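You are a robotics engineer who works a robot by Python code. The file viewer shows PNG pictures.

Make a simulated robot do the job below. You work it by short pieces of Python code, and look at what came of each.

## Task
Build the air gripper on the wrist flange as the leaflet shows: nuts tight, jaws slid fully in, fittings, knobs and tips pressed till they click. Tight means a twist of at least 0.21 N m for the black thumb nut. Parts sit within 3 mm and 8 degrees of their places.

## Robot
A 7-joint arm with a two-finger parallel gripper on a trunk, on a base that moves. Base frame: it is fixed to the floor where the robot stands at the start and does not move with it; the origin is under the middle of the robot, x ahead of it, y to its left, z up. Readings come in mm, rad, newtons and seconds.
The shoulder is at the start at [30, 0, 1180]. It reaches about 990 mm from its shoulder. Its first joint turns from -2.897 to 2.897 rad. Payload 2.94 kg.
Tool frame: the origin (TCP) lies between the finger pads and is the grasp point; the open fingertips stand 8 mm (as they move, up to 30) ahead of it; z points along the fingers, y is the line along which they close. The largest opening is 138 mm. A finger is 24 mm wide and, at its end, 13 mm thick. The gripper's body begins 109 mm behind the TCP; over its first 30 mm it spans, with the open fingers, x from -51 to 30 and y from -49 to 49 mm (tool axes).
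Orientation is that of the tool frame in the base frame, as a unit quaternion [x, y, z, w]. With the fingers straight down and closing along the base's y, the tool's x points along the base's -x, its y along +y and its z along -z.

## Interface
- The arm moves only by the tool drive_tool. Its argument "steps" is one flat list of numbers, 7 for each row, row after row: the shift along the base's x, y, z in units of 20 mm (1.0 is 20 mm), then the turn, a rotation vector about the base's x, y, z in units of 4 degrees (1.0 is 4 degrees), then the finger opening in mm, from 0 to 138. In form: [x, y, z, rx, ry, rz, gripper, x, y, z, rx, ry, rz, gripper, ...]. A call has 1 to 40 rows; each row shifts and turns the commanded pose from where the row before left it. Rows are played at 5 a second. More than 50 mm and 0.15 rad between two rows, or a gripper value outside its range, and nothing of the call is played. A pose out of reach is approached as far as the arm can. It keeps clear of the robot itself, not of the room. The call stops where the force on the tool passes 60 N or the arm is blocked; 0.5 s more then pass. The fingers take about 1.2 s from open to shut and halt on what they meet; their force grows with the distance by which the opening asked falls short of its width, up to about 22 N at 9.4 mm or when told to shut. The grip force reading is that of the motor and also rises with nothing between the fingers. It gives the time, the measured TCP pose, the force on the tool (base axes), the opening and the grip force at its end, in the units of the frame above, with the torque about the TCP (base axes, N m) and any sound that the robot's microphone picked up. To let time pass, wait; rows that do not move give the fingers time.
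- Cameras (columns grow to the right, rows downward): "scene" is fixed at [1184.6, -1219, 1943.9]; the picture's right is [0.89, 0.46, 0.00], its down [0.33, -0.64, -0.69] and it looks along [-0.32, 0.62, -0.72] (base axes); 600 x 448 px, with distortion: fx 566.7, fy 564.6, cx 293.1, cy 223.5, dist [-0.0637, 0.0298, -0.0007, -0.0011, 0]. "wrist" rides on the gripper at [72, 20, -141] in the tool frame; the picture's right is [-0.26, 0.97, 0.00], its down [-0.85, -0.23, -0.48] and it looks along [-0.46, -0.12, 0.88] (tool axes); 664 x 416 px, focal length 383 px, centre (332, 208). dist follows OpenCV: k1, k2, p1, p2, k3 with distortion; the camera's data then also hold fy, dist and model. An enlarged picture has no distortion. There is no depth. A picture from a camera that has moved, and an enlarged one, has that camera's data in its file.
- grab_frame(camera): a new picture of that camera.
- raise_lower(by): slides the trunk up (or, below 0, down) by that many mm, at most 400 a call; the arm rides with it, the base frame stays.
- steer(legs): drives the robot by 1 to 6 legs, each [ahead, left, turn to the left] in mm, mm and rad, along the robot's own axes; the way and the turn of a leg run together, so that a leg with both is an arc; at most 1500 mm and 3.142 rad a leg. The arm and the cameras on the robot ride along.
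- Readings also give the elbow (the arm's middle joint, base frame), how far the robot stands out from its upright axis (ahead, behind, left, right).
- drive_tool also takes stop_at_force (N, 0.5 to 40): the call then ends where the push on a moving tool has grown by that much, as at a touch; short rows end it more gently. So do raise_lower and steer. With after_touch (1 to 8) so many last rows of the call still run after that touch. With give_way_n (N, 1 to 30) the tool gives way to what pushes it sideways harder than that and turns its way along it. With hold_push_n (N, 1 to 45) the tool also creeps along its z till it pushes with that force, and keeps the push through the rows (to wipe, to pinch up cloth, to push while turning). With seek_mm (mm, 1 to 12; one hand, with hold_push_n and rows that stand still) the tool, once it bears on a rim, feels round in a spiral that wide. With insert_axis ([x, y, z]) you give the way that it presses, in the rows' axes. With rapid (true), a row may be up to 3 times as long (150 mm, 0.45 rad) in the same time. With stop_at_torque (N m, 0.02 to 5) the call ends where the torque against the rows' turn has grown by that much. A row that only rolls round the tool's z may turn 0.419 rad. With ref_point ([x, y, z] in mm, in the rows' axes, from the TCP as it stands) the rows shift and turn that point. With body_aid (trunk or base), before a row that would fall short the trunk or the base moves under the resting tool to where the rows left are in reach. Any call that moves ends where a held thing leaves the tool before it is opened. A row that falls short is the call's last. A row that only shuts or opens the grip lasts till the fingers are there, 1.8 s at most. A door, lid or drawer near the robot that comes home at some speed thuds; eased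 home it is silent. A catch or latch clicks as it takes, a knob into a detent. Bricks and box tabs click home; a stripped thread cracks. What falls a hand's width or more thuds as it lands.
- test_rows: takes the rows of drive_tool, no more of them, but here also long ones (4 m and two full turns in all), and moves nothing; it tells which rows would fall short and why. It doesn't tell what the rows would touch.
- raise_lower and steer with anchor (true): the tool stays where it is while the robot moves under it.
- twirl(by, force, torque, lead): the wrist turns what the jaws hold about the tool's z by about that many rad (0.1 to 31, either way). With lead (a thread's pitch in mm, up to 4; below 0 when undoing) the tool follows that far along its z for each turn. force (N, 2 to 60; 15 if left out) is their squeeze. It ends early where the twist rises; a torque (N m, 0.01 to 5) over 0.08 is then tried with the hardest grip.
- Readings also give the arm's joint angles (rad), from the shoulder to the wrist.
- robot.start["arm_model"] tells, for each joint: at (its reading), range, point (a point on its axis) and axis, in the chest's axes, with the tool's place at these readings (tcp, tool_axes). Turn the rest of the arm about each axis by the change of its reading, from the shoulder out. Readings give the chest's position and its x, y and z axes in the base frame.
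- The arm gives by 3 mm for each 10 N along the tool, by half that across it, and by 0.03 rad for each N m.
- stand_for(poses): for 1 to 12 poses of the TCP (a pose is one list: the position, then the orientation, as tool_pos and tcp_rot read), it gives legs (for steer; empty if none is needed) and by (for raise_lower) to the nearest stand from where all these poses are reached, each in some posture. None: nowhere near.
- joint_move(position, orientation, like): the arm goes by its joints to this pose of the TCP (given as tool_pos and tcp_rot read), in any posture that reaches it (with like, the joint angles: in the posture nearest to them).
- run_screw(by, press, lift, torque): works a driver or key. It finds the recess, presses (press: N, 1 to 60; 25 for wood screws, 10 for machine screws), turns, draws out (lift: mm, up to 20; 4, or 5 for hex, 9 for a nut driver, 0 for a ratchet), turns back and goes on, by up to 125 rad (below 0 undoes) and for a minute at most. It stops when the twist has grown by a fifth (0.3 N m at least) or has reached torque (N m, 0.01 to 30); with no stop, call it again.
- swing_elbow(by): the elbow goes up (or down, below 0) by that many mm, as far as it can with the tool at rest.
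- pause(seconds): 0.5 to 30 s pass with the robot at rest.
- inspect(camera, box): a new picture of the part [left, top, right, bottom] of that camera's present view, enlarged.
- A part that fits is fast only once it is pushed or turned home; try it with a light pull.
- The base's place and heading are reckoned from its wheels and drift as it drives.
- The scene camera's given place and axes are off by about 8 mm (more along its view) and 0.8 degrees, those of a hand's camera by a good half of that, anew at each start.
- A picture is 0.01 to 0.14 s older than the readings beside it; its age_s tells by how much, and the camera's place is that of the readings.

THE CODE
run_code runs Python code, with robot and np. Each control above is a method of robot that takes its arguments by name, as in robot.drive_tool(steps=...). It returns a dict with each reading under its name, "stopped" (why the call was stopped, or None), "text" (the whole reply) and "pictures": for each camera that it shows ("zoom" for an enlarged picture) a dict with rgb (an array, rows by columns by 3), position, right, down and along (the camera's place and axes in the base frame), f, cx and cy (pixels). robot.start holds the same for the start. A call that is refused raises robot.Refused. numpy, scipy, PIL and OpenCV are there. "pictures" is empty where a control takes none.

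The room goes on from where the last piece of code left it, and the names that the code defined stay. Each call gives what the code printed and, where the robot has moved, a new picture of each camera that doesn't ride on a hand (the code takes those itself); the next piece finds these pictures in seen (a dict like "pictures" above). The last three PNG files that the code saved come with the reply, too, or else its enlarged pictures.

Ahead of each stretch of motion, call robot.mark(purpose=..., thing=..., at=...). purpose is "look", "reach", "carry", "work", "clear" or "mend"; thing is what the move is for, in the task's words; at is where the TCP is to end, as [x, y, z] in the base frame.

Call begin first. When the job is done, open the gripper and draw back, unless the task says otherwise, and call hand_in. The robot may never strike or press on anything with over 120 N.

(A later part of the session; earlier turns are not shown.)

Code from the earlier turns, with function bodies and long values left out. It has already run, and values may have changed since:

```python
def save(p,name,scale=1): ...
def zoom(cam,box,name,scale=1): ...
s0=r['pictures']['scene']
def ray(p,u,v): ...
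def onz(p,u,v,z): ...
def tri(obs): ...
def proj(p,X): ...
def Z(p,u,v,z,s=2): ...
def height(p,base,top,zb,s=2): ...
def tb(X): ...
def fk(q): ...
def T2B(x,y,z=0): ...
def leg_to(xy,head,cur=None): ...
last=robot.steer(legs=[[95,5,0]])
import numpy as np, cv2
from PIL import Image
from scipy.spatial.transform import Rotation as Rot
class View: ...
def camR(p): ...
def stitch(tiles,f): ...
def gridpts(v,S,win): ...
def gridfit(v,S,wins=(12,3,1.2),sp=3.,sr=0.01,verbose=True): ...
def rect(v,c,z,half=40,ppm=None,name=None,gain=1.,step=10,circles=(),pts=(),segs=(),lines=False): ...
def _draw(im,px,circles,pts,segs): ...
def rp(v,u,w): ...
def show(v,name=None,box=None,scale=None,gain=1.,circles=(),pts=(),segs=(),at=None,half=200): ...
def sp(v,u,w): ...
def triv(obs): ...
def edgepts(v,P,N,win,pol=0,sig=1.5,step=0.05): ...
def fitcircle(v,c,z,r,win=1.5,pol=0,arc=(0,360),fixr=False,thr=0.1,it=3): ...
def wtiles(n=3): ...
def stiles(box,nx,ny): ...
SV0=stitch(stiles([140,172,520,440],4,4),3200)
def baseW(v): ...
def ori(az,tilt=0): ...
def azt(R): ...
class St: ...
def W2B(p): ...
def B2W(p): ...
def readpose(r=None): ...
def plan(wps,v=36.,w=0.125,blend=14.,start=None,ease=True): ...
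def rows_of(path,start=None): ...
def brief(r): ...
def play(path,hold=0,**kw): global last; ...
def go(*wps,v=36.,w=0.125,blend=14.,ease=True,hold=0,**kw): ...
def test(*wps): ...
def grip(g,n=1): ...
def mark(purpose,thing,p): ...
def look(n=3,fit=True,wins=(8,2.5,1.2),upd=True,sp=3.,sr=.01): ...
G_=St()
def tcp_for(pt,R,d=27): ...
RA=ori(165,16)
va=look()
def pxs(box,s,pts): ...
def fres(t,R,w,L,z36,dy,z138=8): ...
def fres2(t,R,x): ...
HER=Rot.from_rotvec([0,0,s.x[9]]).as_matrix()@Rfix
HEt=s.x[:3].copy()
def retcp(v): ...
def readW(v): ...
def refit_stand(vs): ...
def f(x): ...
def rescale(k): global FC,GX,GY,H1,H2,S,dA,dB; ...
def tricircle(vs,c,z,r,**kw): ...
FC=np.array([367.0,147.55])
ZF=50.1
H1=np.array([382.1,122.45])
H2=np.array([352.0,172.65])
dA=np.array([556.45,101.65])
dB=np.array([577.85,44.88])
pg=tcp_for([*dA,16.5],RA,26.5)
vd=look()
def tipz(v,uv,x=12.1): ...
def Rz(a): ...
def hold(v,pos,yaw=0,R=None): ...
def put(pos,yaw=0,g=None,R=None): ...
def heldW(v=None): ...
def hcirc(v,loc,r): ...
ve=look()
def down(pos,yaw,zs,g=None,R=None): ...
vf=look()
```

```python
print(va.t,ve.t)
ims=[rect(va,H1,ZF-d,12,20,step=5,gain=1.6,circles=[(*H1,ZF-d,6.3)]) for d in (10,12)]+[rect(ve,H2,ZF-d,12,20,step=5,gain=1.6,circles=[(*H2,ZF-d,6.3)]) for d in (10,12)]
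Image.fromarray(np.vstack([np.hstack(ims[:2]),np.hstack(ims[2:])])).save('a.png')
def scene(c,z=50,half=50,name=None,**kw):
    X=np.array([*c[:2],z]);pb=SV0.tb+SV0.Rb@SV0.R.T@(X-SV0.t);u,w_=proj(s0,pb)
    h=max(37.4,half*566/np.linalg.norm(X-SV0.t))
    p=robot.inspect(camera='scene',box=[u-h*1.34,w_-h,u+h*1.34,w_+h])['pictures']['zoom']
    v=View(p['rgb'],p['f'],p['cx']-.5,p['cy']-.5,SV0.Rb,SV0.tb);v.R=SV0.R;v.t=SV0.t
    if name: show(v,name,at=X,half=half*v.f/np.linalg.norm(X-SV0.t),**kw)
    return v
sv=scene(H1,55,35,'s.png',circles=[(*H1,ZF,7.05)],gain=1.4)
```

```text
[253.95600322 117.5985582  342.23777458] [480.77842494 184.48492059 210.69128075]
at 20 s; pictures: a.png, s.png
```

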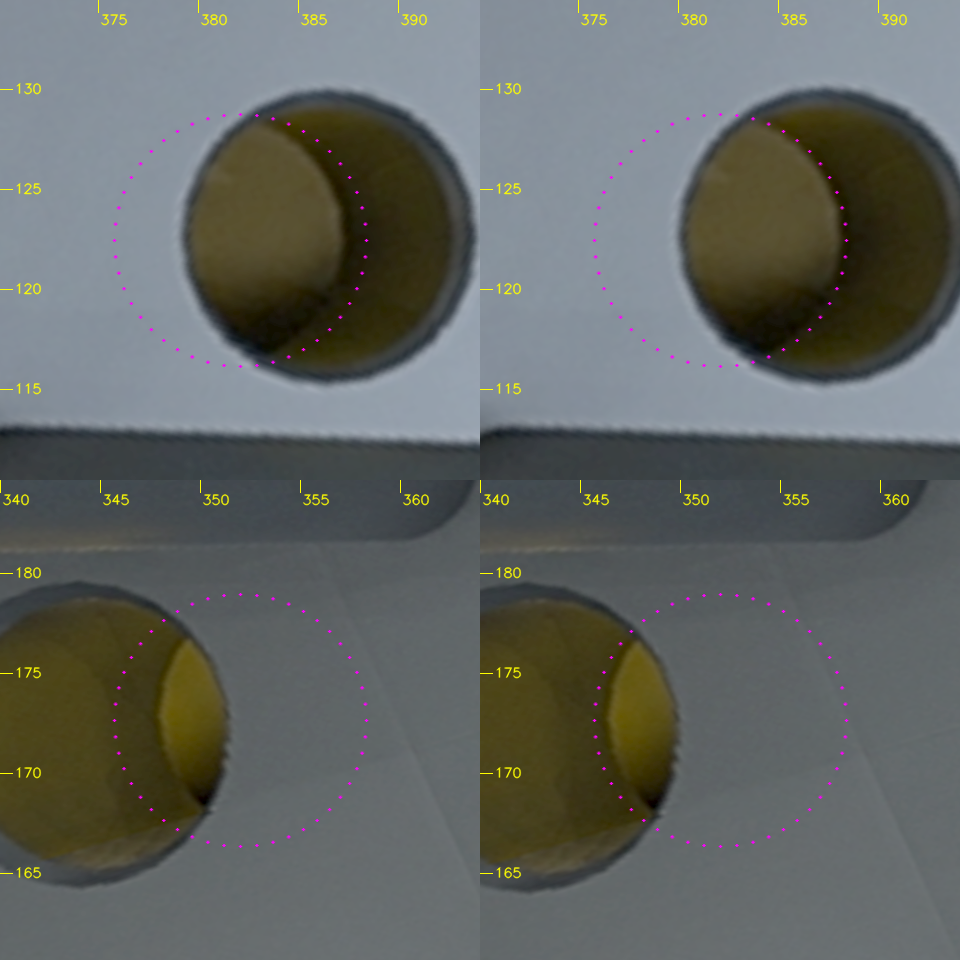

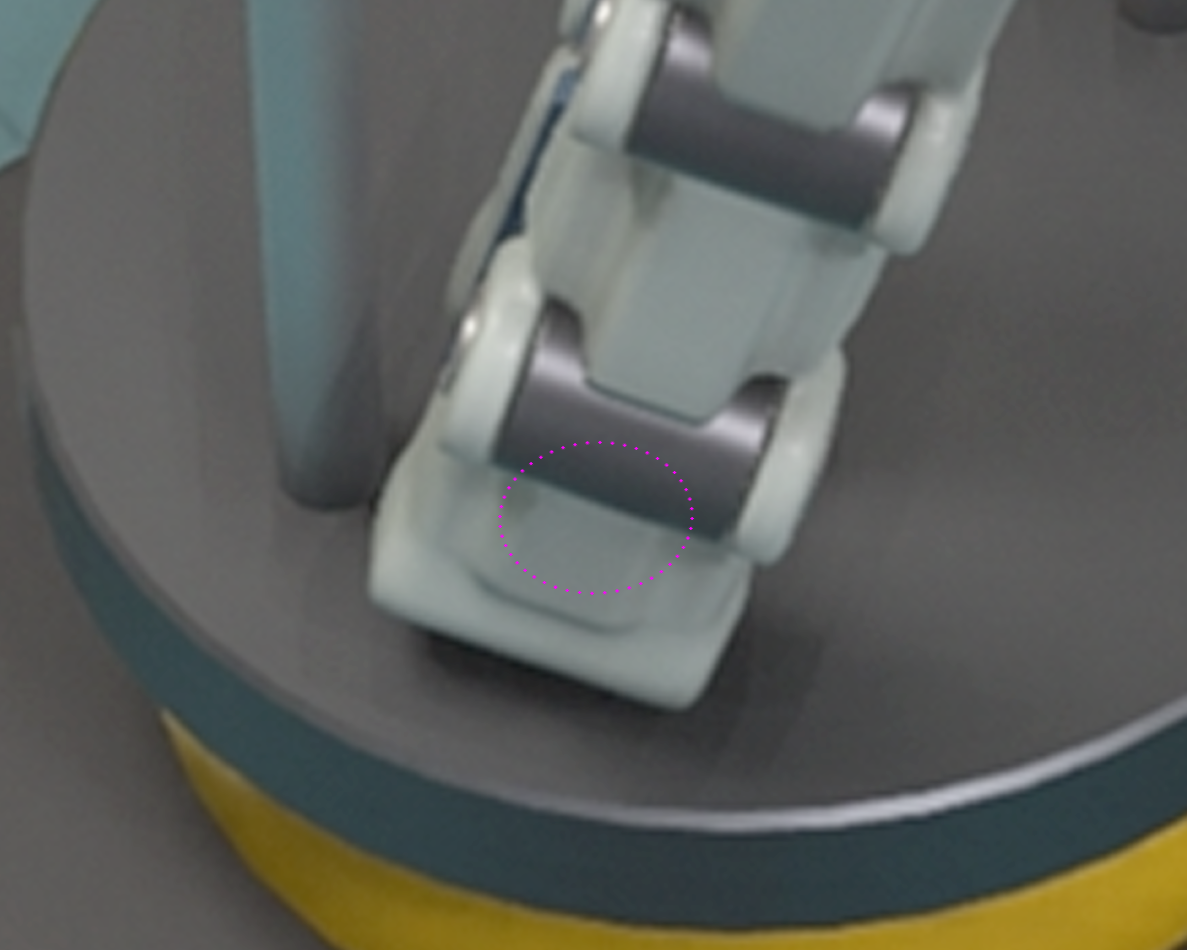

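```python
p=G_.p.copy()
play([(p+[-0.2,0.3,-z],G_.Rt,0) for z in (1.2,2.4,3.5)],hold=2,stop_at_force=14)
vg=look(); show(vg,'a.png',at=[*H1,55],half=220,circles=[hcirc(vg,[0,0,25.6],5),(*H1,ZF,7.05)],gain=1.5);print(heldW(vg)[0]-[*H1,ZF])
```

```text
t 21.1 read [386.1 125.3  83.1] [41.36 15.98 -0.27] F [-3.1  0.6 14.2] M [ 0.02 -0.    0.04] open 11.2 gf 21.7 q [-2.503, -1.187, -2.178, 1.194, -1.056, 1.47, 2.758] elb [119.  94. 449.] stop: None {'mean force': [-2.8, 2.33, 14.44], "joints allow a turn about the tool's z of": [0.349, -5.76]}
grid n=237/247 lines x[-7, -6, -5, -4, -3, -2, -1] y[-1, 0, 1] rms 0.06 shift [ 0.9   1.23 -1.08] rot(mrad) [-0.2 -1.9  1.2] sd [0.03 0.08 0.05]
vision tcp [388.06 126.81  82.46] [41.53 16.01 -0.11]  minus est [ 0.21 -0.29  3.45] [-0.2 -0.5 -0. ]
[ 0.31647155 -0.45381326 -9.54905113]
at 21 s; pictures: scene, a.png
```

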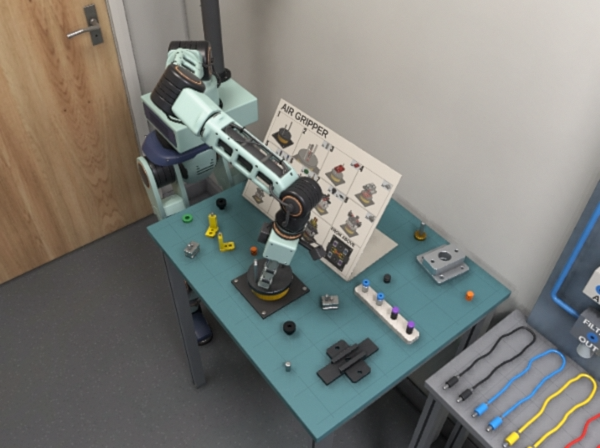

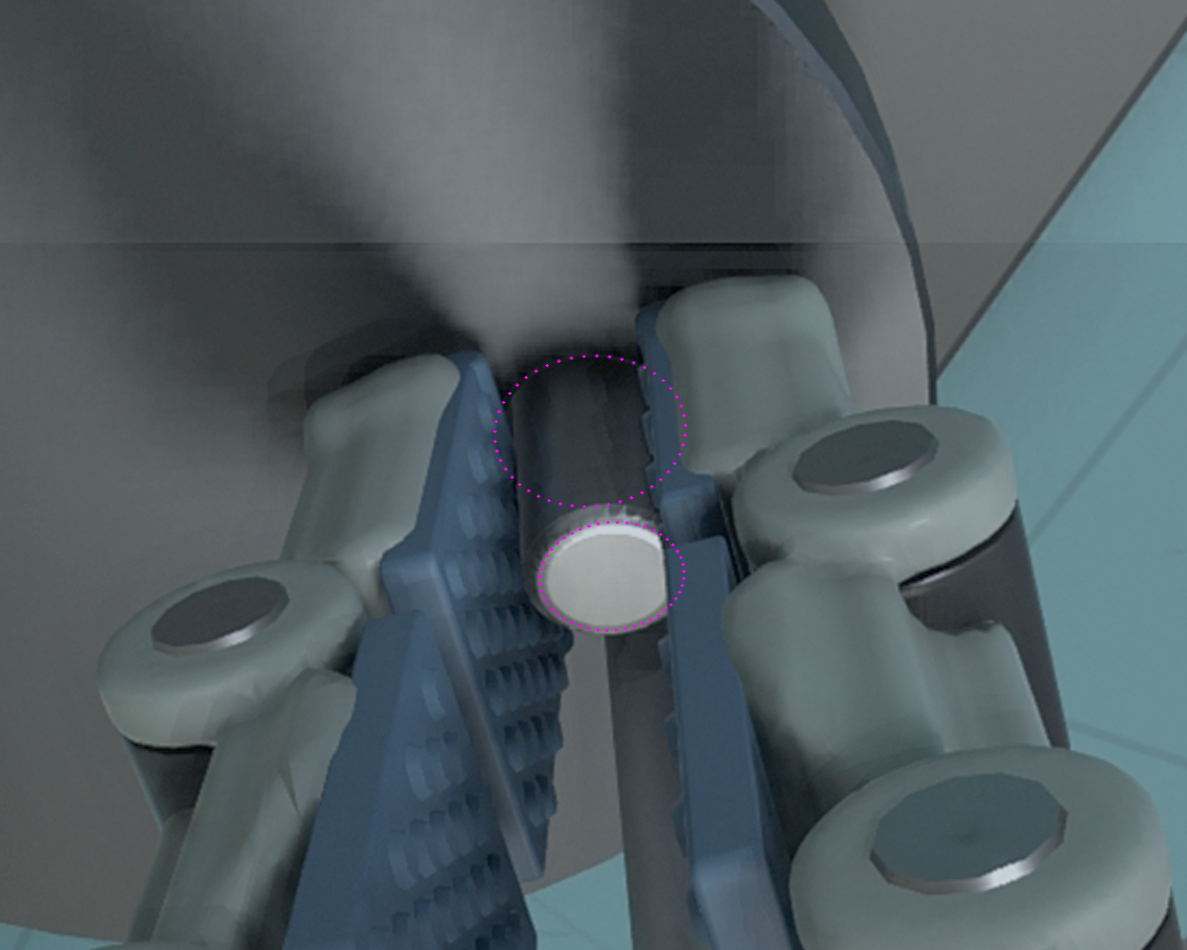

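```python
p=G_.p.copy();R=G_.Rt.copy()
mark('clear','dowel pin',p+[15,14,30])
play([(p+[0,0,4],R,0),(p+[0,0,7],R,0),(p+[0,0,7.5],R,22),(p+[0,0,9],R,26),(p+[1,1,16],R,28),(p+[4,4,26],R,30)])
vh=look(); show(vh,'a.png',at=[*H1,60],half=220,circles=[(*H1,ZF+12.6,5),(*H1,ZF,7.05)],gain=1.5)
sv=scene(H1,55,35,'s.png',circles=[(*H1,ZF,7.05),(*H1,ZF+12.6,5)],gain=1.4)
o=fitcircle(vh,H1,ZF+13,4.8);print(o); 
def zfrom(v,uv,xy):
    d=v.R@v.dirs(uv);t=((np.array(xy[:2])-v.t[:2])@d[:2])/(d[:2]@d[:2]);return v.t+d*t
print(zfrom(vh,vh.proj(o[0][:3]),H1))
```

```text
t 23.3 read [389.7 128.4 101.3] [41.47 15.97 -0.29] F [-0.6  0.1 -0.4] M [0.03 0.03 0.01] open 29.6 gf 0.0 q [-2.508, -1.164, -2.164, 1.178, -1.04, 1.501, 2.747] elb [117.  98. 456.] stop: None {"joints allow a turn about the tool's z of": [0.349, -5.76]}
grid n=338/365 lines x[-7, -6, -5, -4, -3, -2, -1] y[-1, 0, 1, 2] rms 0.06 shift [ 1.77  0.83 -0.77] rot(mrad) [-0.4 -0.9  1.8] sd [0.03 0.06 0.04]
vision tcp [392.05 129.77 101.1 ] [41.56 16.01 -0.19]  minus est [-0.01 -1.04 -7.37] [1.  1.  0.5]
(array([382.97086012, 122.96843366,  63.1       ,   5.0743892 ]), 105, 120)
[382.09859543 122.45237406  61.82144836]
at 23 s; pictures: scene, a.png, s.png
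```

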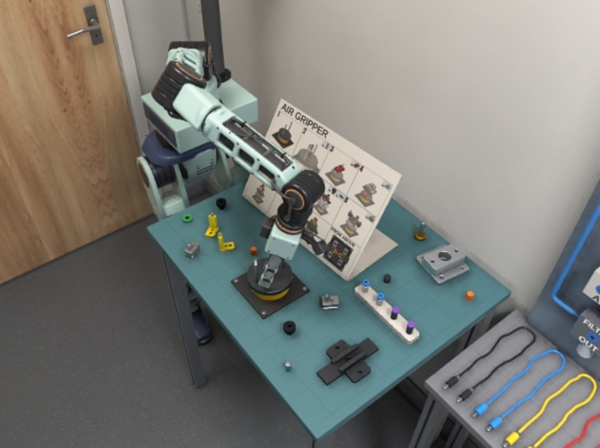

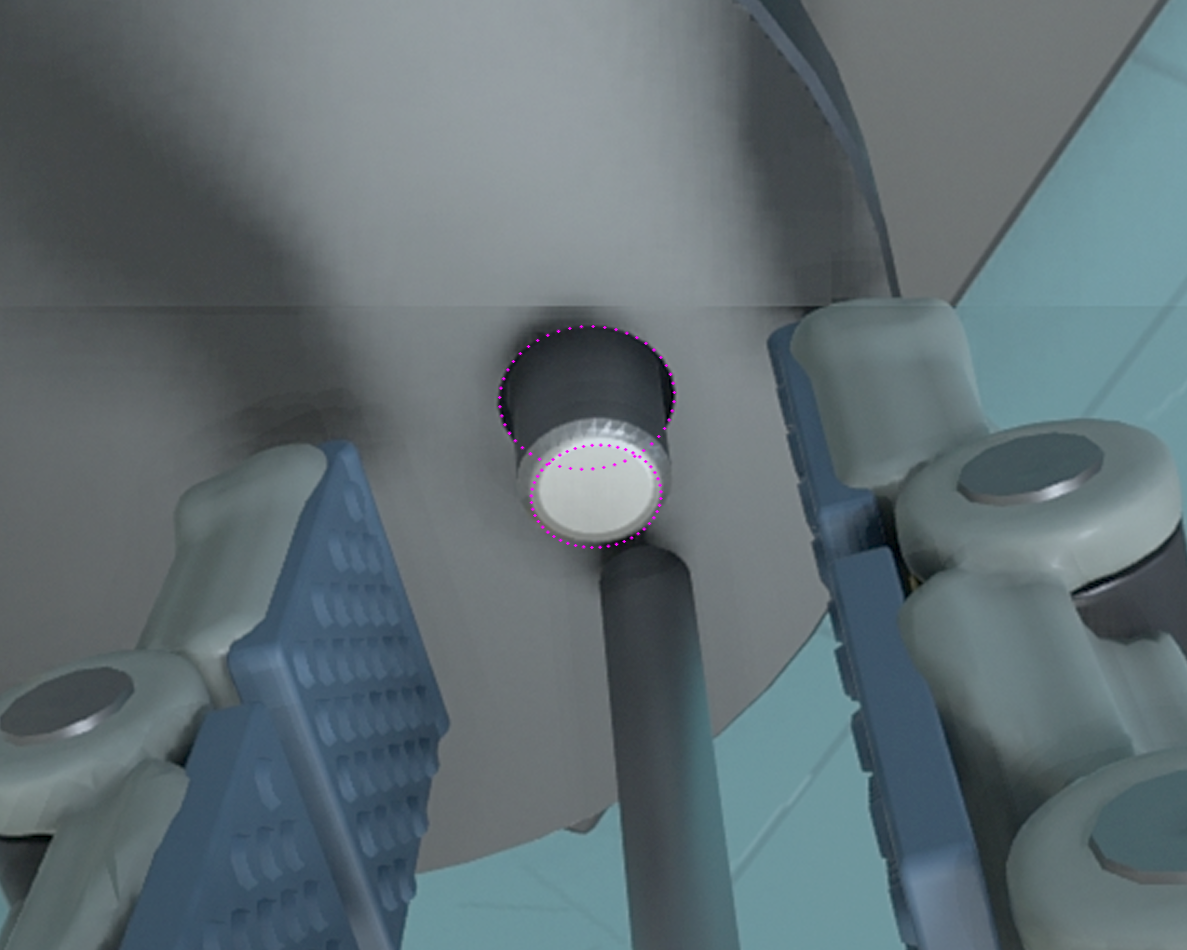

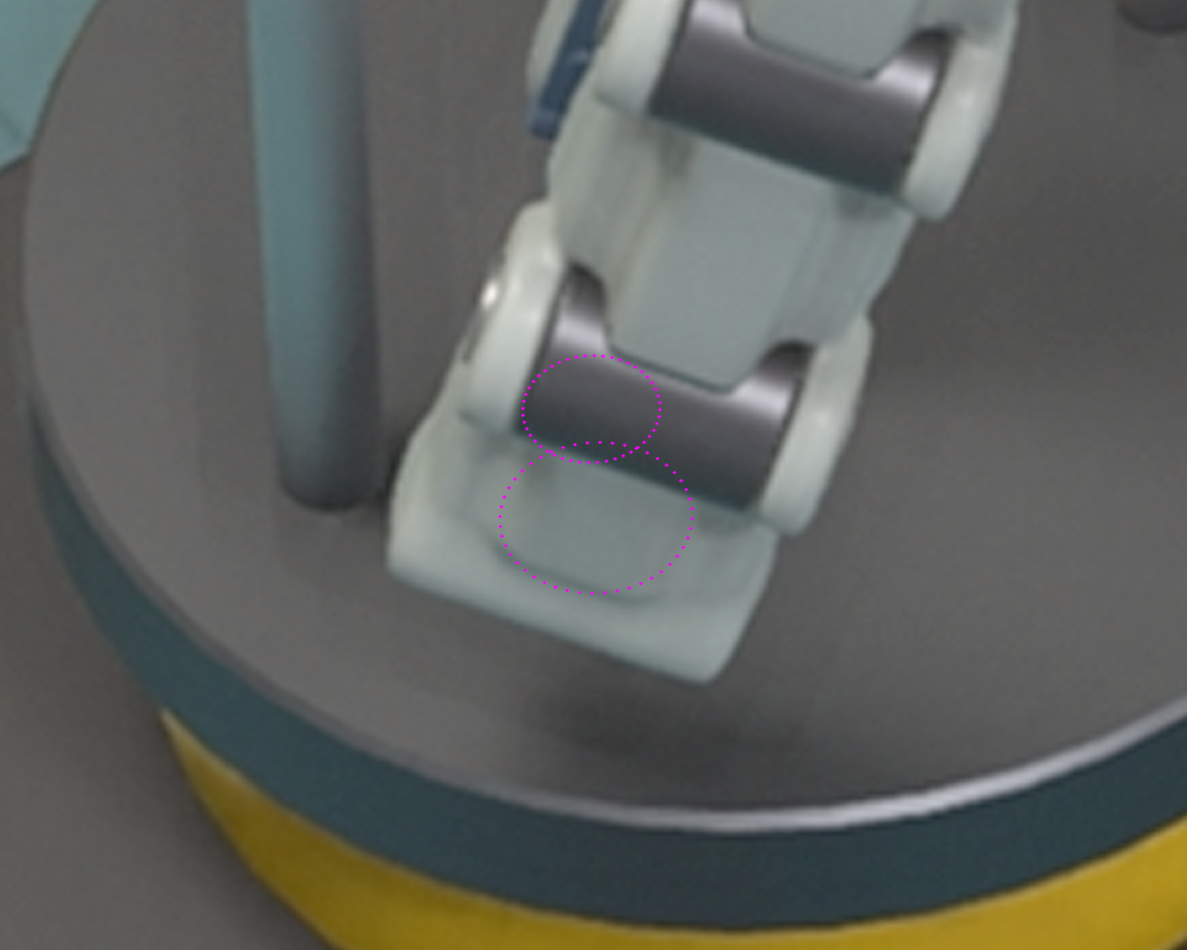

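```python
RB=ori(162,20);pg=tcp_for([*dB,16.5],RB,27.6)
mark('reach','dowel pin',pg)
go(([408,143,122],ori(42,16),30),([450,135,128],ori(60,16.5),30),([545,70,105],ori(150,19.5),30),(pg-RB[:,2]*22,RB,30),blend=18)
v=look(); show(v,'a.png',at=[*dB,20],half=220,circles=[(*dB,25.6,5),(*dB,0,6)],gain=1.3)
print(fitcircle(v,dB,25.6,4.8,pol=-1))
```

```text
t 28.1 read [559.6  50.7  64.2] [161.92  20.01   0.17] F [-0.   0.3 -0.4] M [-0.02 -0.01 -0.02] open 29.6 gf 0.1 q [-2.45, -1.415, -1.97, 0.866, -1.346, 1.059, 0.476] elb [123.  77. 377.] stop: None {"joints allow a turn about the tool's z of": [2.618, -3.491]}
grid n=114/114 lines x[-1, 0, 1, 2] y[-1, 0, 1] rms 0.04 shift [ 1.12  0.09 -1.89] rot(mrad) [ 2.5 -0.1  2. ] sd [0.06 0.11 0.13]
vision tcp [560.35  51.11  63.41] [162.04  20.06   0.32]  minus est [-1.37  0.99  0.3 ] [ 4.9 -2.7  0.6]
(array([578.09779389,  45.18345861,  25.6       ,   4.8046582 ]), 100, 120)
at 28 s; pictures: scene, a.png
```

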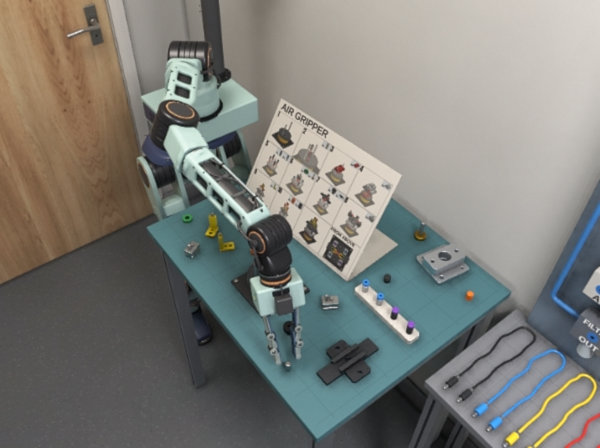

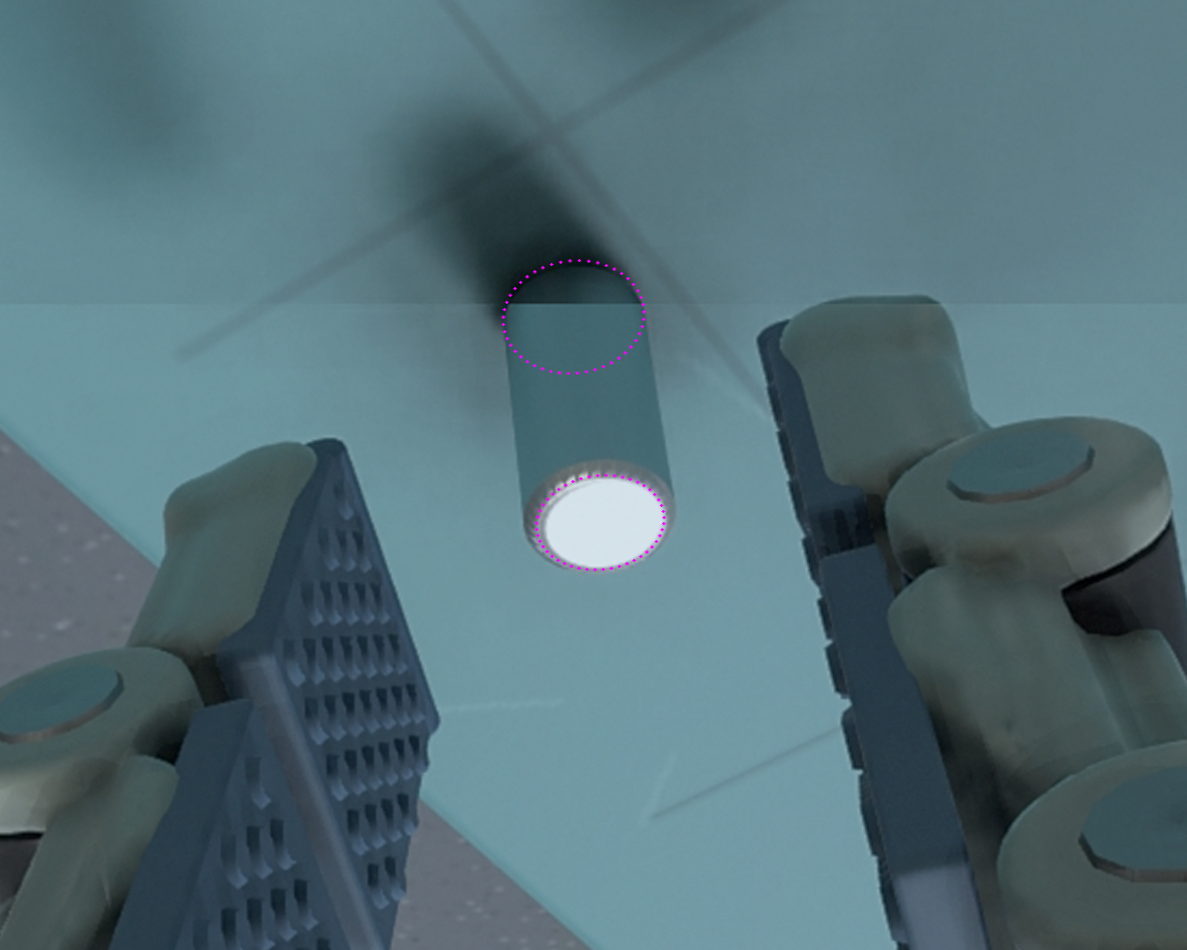

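```python
dB=np.array([578.0,45.1])
def grasp(p,R=None,gpre=None,g=0,v=18):
    R=G_.Rt if R is None else R
    path=plan([(p,R,gpre)],v=v); return play(path+[path[-1],(path[-1][0],path[-1][1],g)])
grasp(tcp_for([*dB,16.5],G_.Rt,27.6),gpre=24)
v=look(); show(v,'a.png',at=[*dB,20],half=220,circles=[(*dB,25.6,5),(*dB,0,6)],gain=1.3)
o=fitcircle(v,dB,25.6,4.8,pol=-1,arc=(130,380));print(o)
```

```text
t 29.9 read [569.1  46.6  41.4] [161.86  20.43   0.09] F [-0.4  0.   0.7] M [ 0.01 -0.02  0.02] open 12.1 gf 21.8 q [-2.492, -1.454, -2.014, 0.784, -1.318, 1.021, 0.436] elb [131.  88. 359.] stop: None {'mean force': [-0.09, 0.09, 0.04], "joints allow a turn about the tool's z of": [2.618, -3.316]}
grid n=104/111 lines x[-1, 0, 1, 2] y[-1, 0] rms 0.02 shift [ 1.41 -0.34 -0.42] rot(mrad) [0.6 0.6 1.9] sd [0.05 0.1  0.14]
vision tcp [569.74  46.53  41.69] [162.    20.48   0.19]  minus est [ 0.79 -1.36 -0.74] [-4.4 -6.3 -0.7]
(array([577.68029739,  43.79422405,  25.6       ,   4.70948674]), 68, 84)
at 30 s; pictures: scene, a.png
```

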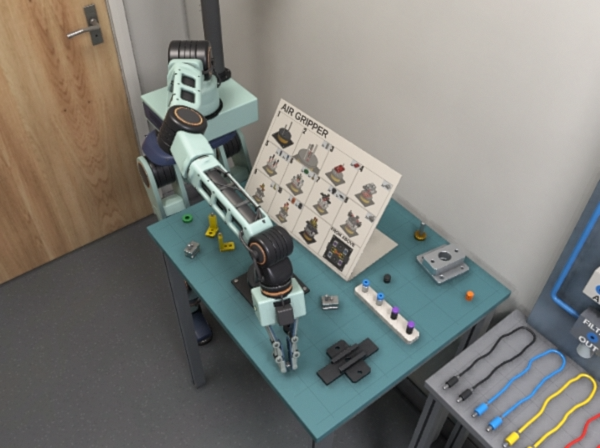

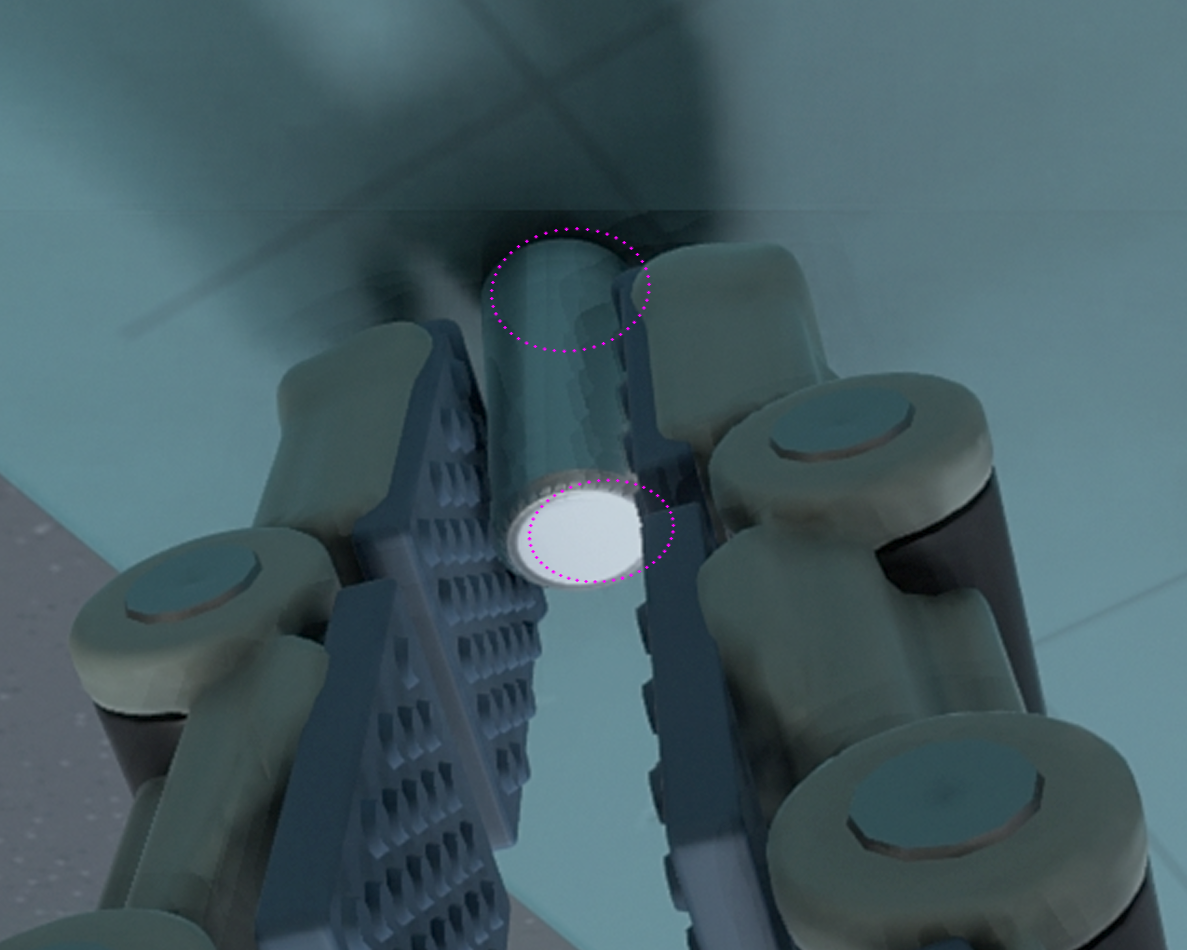

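```python
hold(v,[577.7,43.8,0])
mark('carry','dowel pin',put([*H2,ZF-9],60)[0])
go(put([575,45,40],0),put([480,85,135],20),put([385,140,152],52),put([*(H2+[-10,-10]),140],60),put([*(H2+[-3,-3]),80],60),put([*H2,ZF+5],60),blend=16)
v=look(); show(v,'a.png',at=[*H2,55],half=220,circles=[hcirc(v,[0,0,25.6],5),hcirc(v,[0,0,1],6),(*H2,ZF,7.05)],gain=1.5);print(heldW(v)[0]-[*H2,ZF])
```

```text
held at [ 6.7  -0.27 42.  ]
t 33.8 read [344.2 167.2  98.6] [221.9   20.29   0.2 ] F [-0.3  0.4  0.2] M [-0.    0.03  0.01] open 12.1 gf 22.0 q [-1.899, -1.176, -1.833, 1.859, -1.145, 0.885, -0.274] elb [-33. -30. 462.] stop: None {"joints allow a turn about the tool's z of": [4.014, -2.793]}
grid n=440/451 lines x[-4, -3, -2, -1, 0, 1, 2] y[-1, 0, 1, 2, 3, 4] rms 0.06 shift [ 0.32 -0.6  -1.62] rot(mrad) [1.4 1.1 1.7] sd [0.03 0.03 0.03]
vision tcp [344.29 167.08  96.86] [221.9   20.24   0.3 ]  minus est [-1.37 -0.04  0.07] [-1.3  4.4 -1.7]
[-1.54592773 -0.10258054  5.03179221]
at 34 s; pictures: scene, a.png
```

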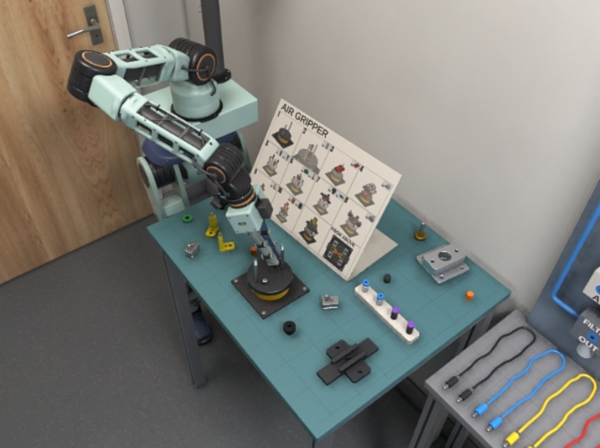

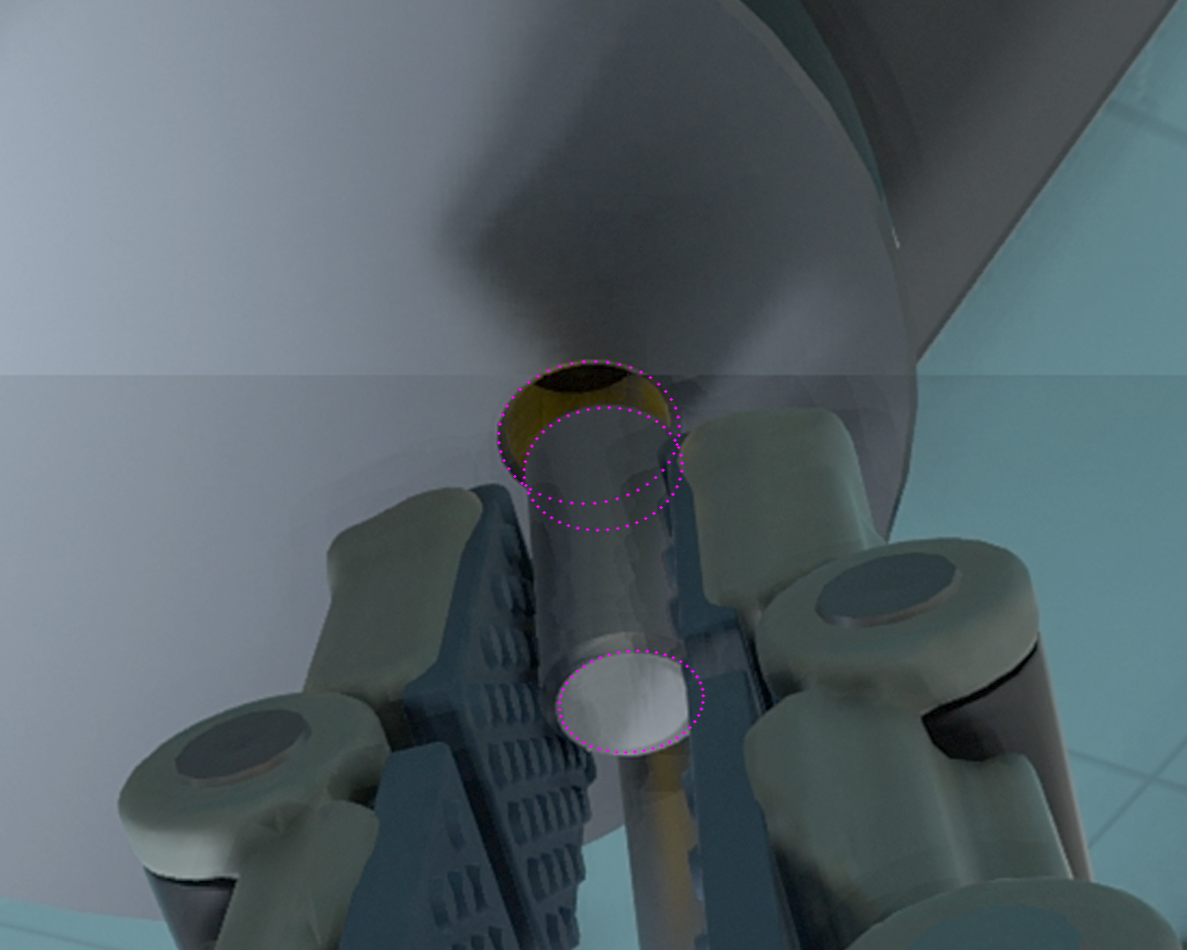

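```python
def dn(xy,zs,g=None):
    return [(np.array([*xy[:2],z])-G_.Rt@G_.hp,G_.Rt.copy(),G_.g if g is None else g) for z in zs]
play(dn(H2,ZF+np.array([3.5,2,0.8,-0.5,-2,-4.5,-6.5,-7.5])),stop_at_force=8)
v=look(); show(v,'a.png',at=[*H2,55],half=220,circles=[hcirc(v,[0,0,25.6],5),(*H2,ZF,7.05)],gain=1.5);print(heldW(v)[0]-[*H2,ZF])
```

```text
t 35.7 read [346.5 167.   84.9] [221.88  20.16   0.11] F [0.4 1.4 0.3] M [ 0.02 -0.01  0.01] open 12.1 gf 21.3 q [-1.911, -1.194, -1.855, 1.854, -1.164, 0.867, -0.271] elb [-29. -30. 454.] stop: None {"joints allow a turn about the tool's z of": [4.014, -2.793]}
grid n=461/469 lines x[-4, -3, -2, -1, 0, 1, 2] y[-1, 0, 1, 2, 3, 4, 5] rms 0.07 shift [ 2.08 -0.52 -0.36] rot(mrad) [2.  0.9 0.9] sd [0.03 0.03 0.03]
vision tcp [346.1  166.98  85.19] [221.94  20.22   0.27]  minus est [ 0.27 -0.21  0.87] [-0.6 -0.1  0.6]
[ 0.26733374 -0.22655063 -6.63465713]
at 36 s; pictures: scene, a.png
```

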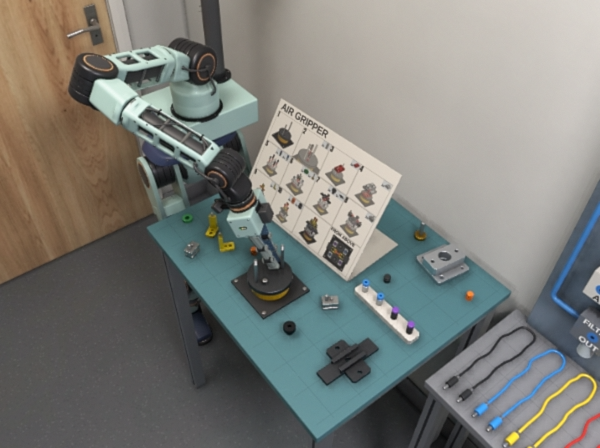

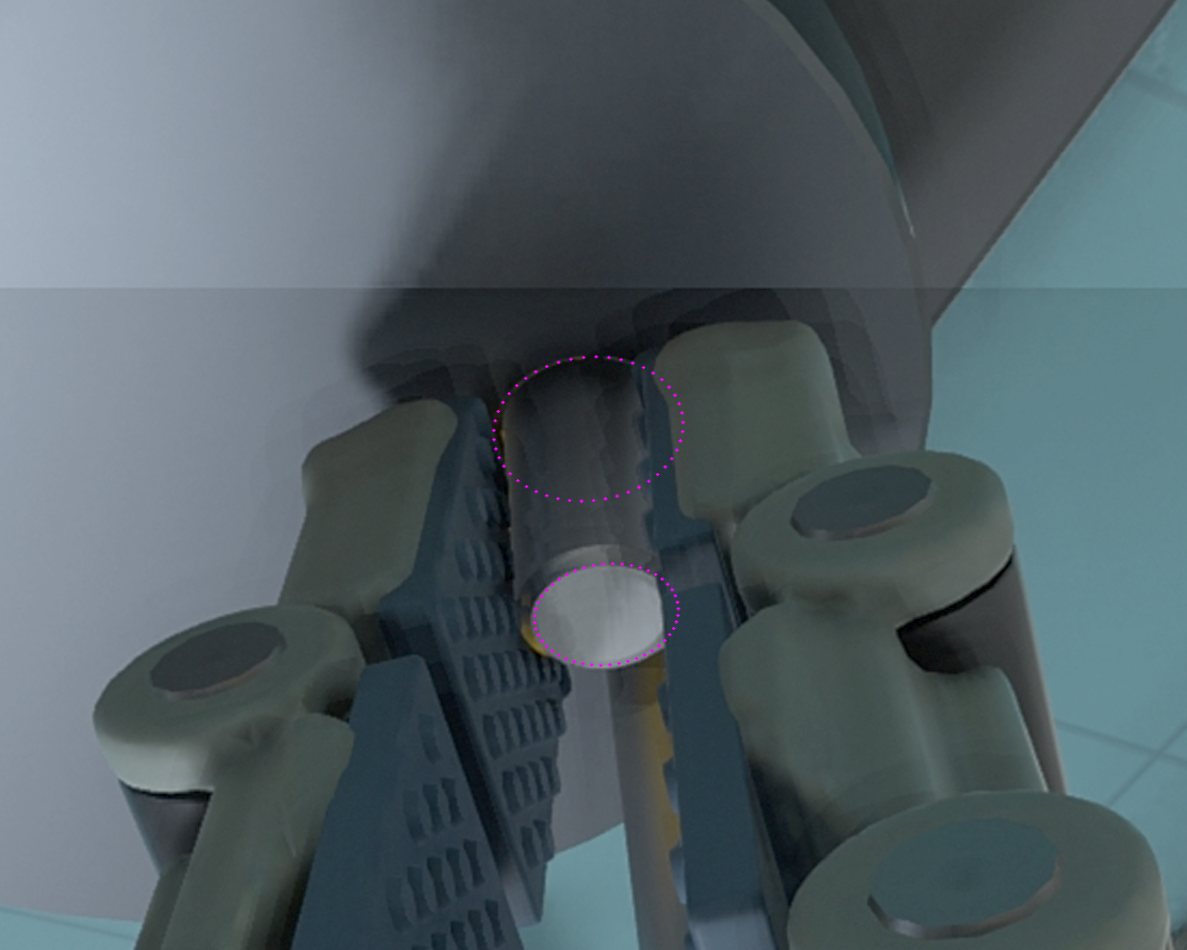

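```python
p=G_.p.copy();R=G_.Rt.copy()
mark('clear','dowel pin',p+[-12,-12,60])
play([(p,R,22),(p+[0,0,2],R,26),(p+[-1,-1,12],R,28),(p+[-5,-5,32],R,30),(p+[-10,-10,52],R,32),(p+[-12,-12,62],R,32)])
v=look(); show(v,'a.png',at=[*FC,55],half=350,circles=[(*H2,ZF+12,5),(*H2,ZF,7.05),(*H1,ZF+12,5)],gain=1.5)
sv=scene(FC,60,60,'s.png',circles=[(*H1,ZF+12,5),(*H2,ZF+12,5)],gain=1.4)
def s0W(u,w_):
    o,d=ray(s0,u,w_);d=SV0.R@SV0.Rb.T@d;return SV0.t,d
def s0z(u,w_,z=0):
    o,d=s0W(u,w_);return o+d*(z-o[2])/d[2]
a=s0z(242.5,195);c=s0z(347.5,280);n=(c-a)/np.linalg.norm(c-a);LT=[]
for (u,w_),B in [((281,99),a),((401.5,175.5),c)]:
    o,d=s0W(u,w_);LT.append(o+d*((B-o)@n)/(d@n))
print(a,c,LT,s0z(398,244),s0z(511,292),s0z(316.5,436),s0z(147,228));print(B2W(last['chest position']))
```

```text
t 37.7 read [332.2 154.1 149. ] [221.76  20.39   0.09] F [ 1.2 -0.5  0.2] M [ 0.05 -0.02  0.03] open 31.4 gf 0.1 q [-1.826, -1.117, -1.737, 1.861, -1.051, 0.963, -0.328] elb [-58. -31. 486.] stop: None {"joints allow a turn about the tool's z of": [4.014, -2.793]}
grid n=534/545 lines x[-4, -3, -2, -1, 0, 1, 2] y[-1, 0, 1, 2, 3, 4, 5] rms 0.05 shift [ 1.5  -0.33 -0.31] rot(mrad) [0.5 1.6 3.1] sd [0.03 0.03 0.03]
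vision tcp [333.34 154.27 147.79] [221.9   20.28   0.23]  minus est [-0.76 -0.71  0.59] [ 0.1 -1.3 -0.7]
[ 44.97271005 279.63322954   0.        ] [464.21061187 315.27959446   0.        ] [array([ 32.30969461, 428.56331089, 259.82024166]), array([451.49796064, 464.79344364, 258.59828088])] [451.97268914 503.66406404   0.        ] [738.17975841 615.20101656   0.        ] [733.01597636   0.28818532   0.        ] [ 1.08073757 -2.35459538  0.        ]
[-202.33795777  277.78632276  330.87035635]
at 38 s; pictures: scene, a.png, s.png
```

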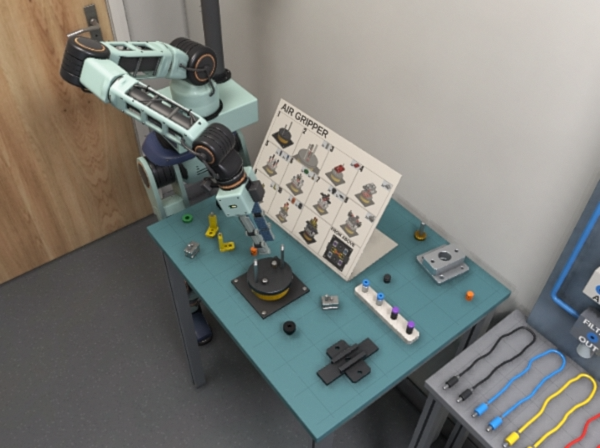

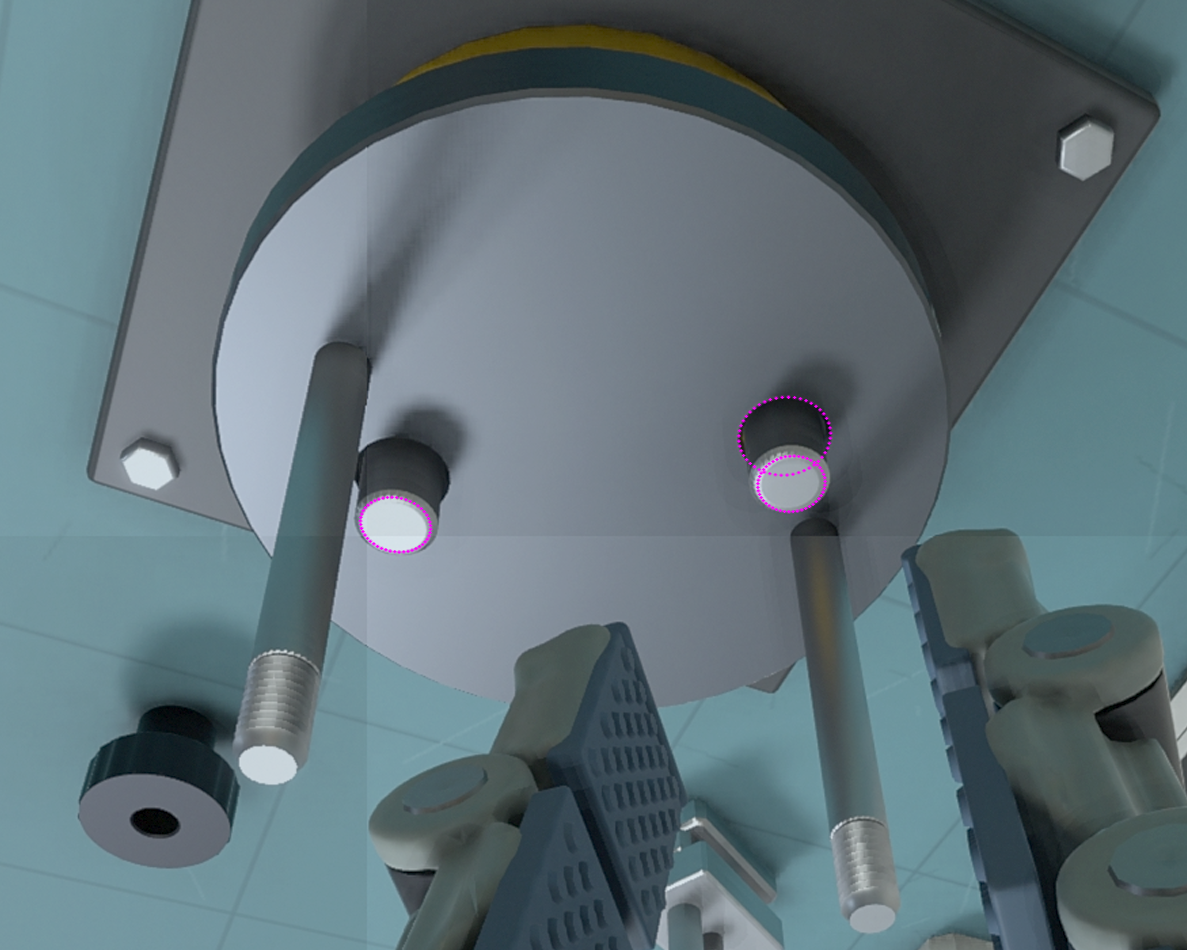

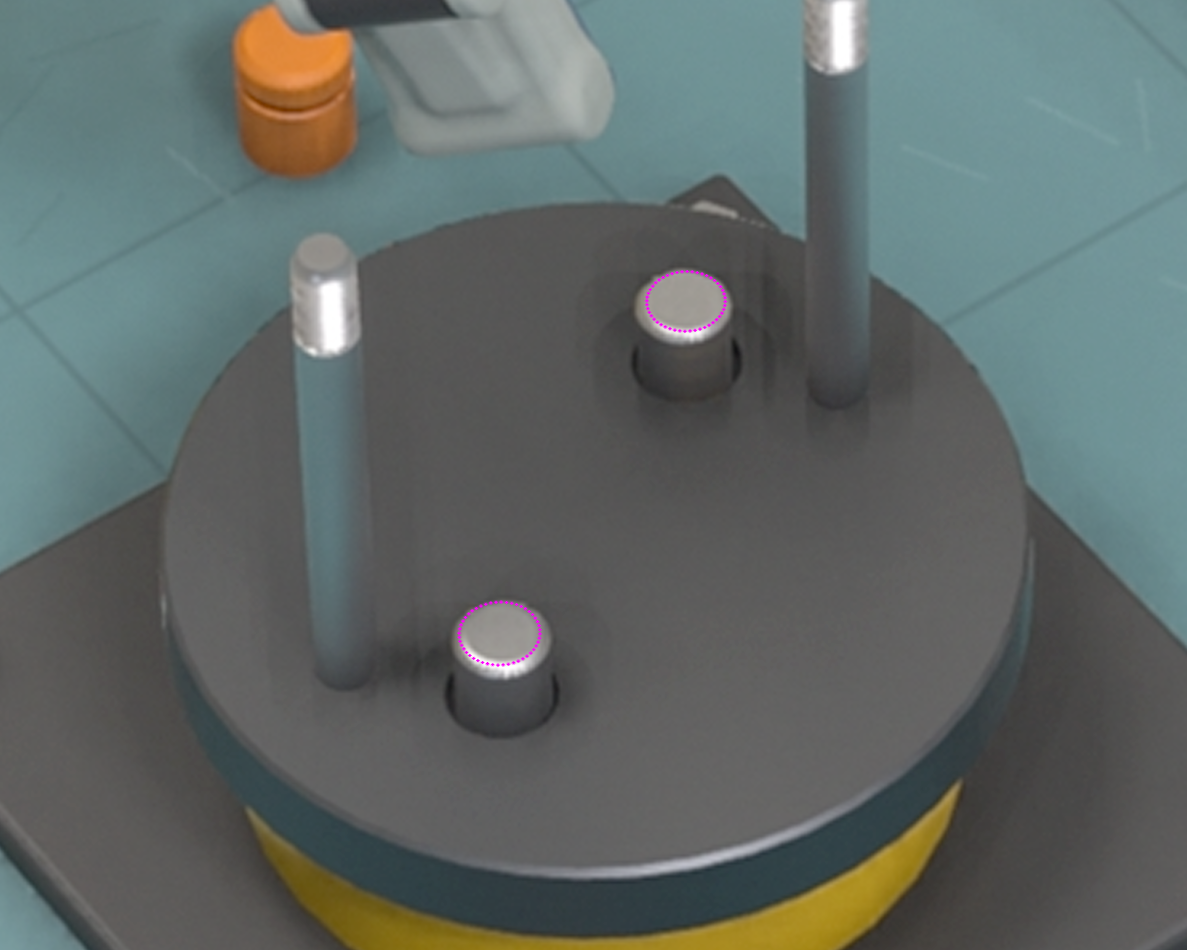

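```python
vst=v
s1=tricircle([SV0,vst,ve],(367,109.5),130,2.9,win=1.2); s2=tricircle([SV0,vst,ve],(367,185.6),130,2.9,win=1.2)
for vv in (vst,ve): print(fitcircle(vv,s1,s1[2],2.9,win=.7,pol=-1),fitcircle(vv,s2,s2[2],2.9,win=.7,pol=-1))
mark('reach','red plate',[140,565,40])
go(([315,170,230],ori(218,14),40),([260,270,325],ori(205,5),55),([190,400,340],ori(195,0),70),([160,505,335],ori(188,0),80),blend=30)
vr=look(); show(vr,'w.png',gain=1.3); rect(vr,(230,530),0,(230,120),2.8,'a.png',step=20,gain=1.4)
```

```text
[367.04 109.4  129.04] [0.03, 0.04, 0.03] [(np.float64(3.03), 120), (np.float64(3.06), 120), (np.float64(3.03), 120)]
[367.04 185.73 129.05] [0.05, 0.05, 0.03] [(np.float64(3.03), 119), (np.float64(3.0), 120), (np.float64(3.0), 115)]
(array([367.04649553, 109.36804627, 129.0406898 ,   3.06187467]), 120, 120) (array([367.03552573, 185.66302883, 129.05335947,   3.00146321]), 120, 120)
(array([367.07848816, 109.43670162, 129.0406898 ,   3.02389279]), 120, 120) (array([367.06922771, 185.74432841, 129.05335947,   2.99723704]), 101, 120)
t 41.5 read [160.  504.1 333.3] [188.02  -0.19  -0.26] F [ 0.   0.2 -0.6] M [-0.03 -0.04 -0.03] open 79.6 gf 0.0 q [-2.51, -0.36, -1.646, 1.831, -0.375, 1.307, 0.824] elb [-46. 231. 669.] stop: None {"joints allow a turn about the tool's z of": [2.443, -4.538]}
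grid n=988/1001 lines x[-6, -5, -4, -3, -2, -1, 0, 1, 2] y[-1, 0, 1, 2, 4, 5, 6] rms 0.05 shift [ 0.39  1.42 -0.07] rot(mrad) [0.1 0.6 1.5] sd [0.03 0.04 0.03]
vision tcp [159.61 506.51 334.76] [188.1   -0.08  -0.17]  minus est [-0.39  1.51 -0.24] [-3.2  1.   1.7]
at 42 s; pictures: scene, w.png, a.png
```

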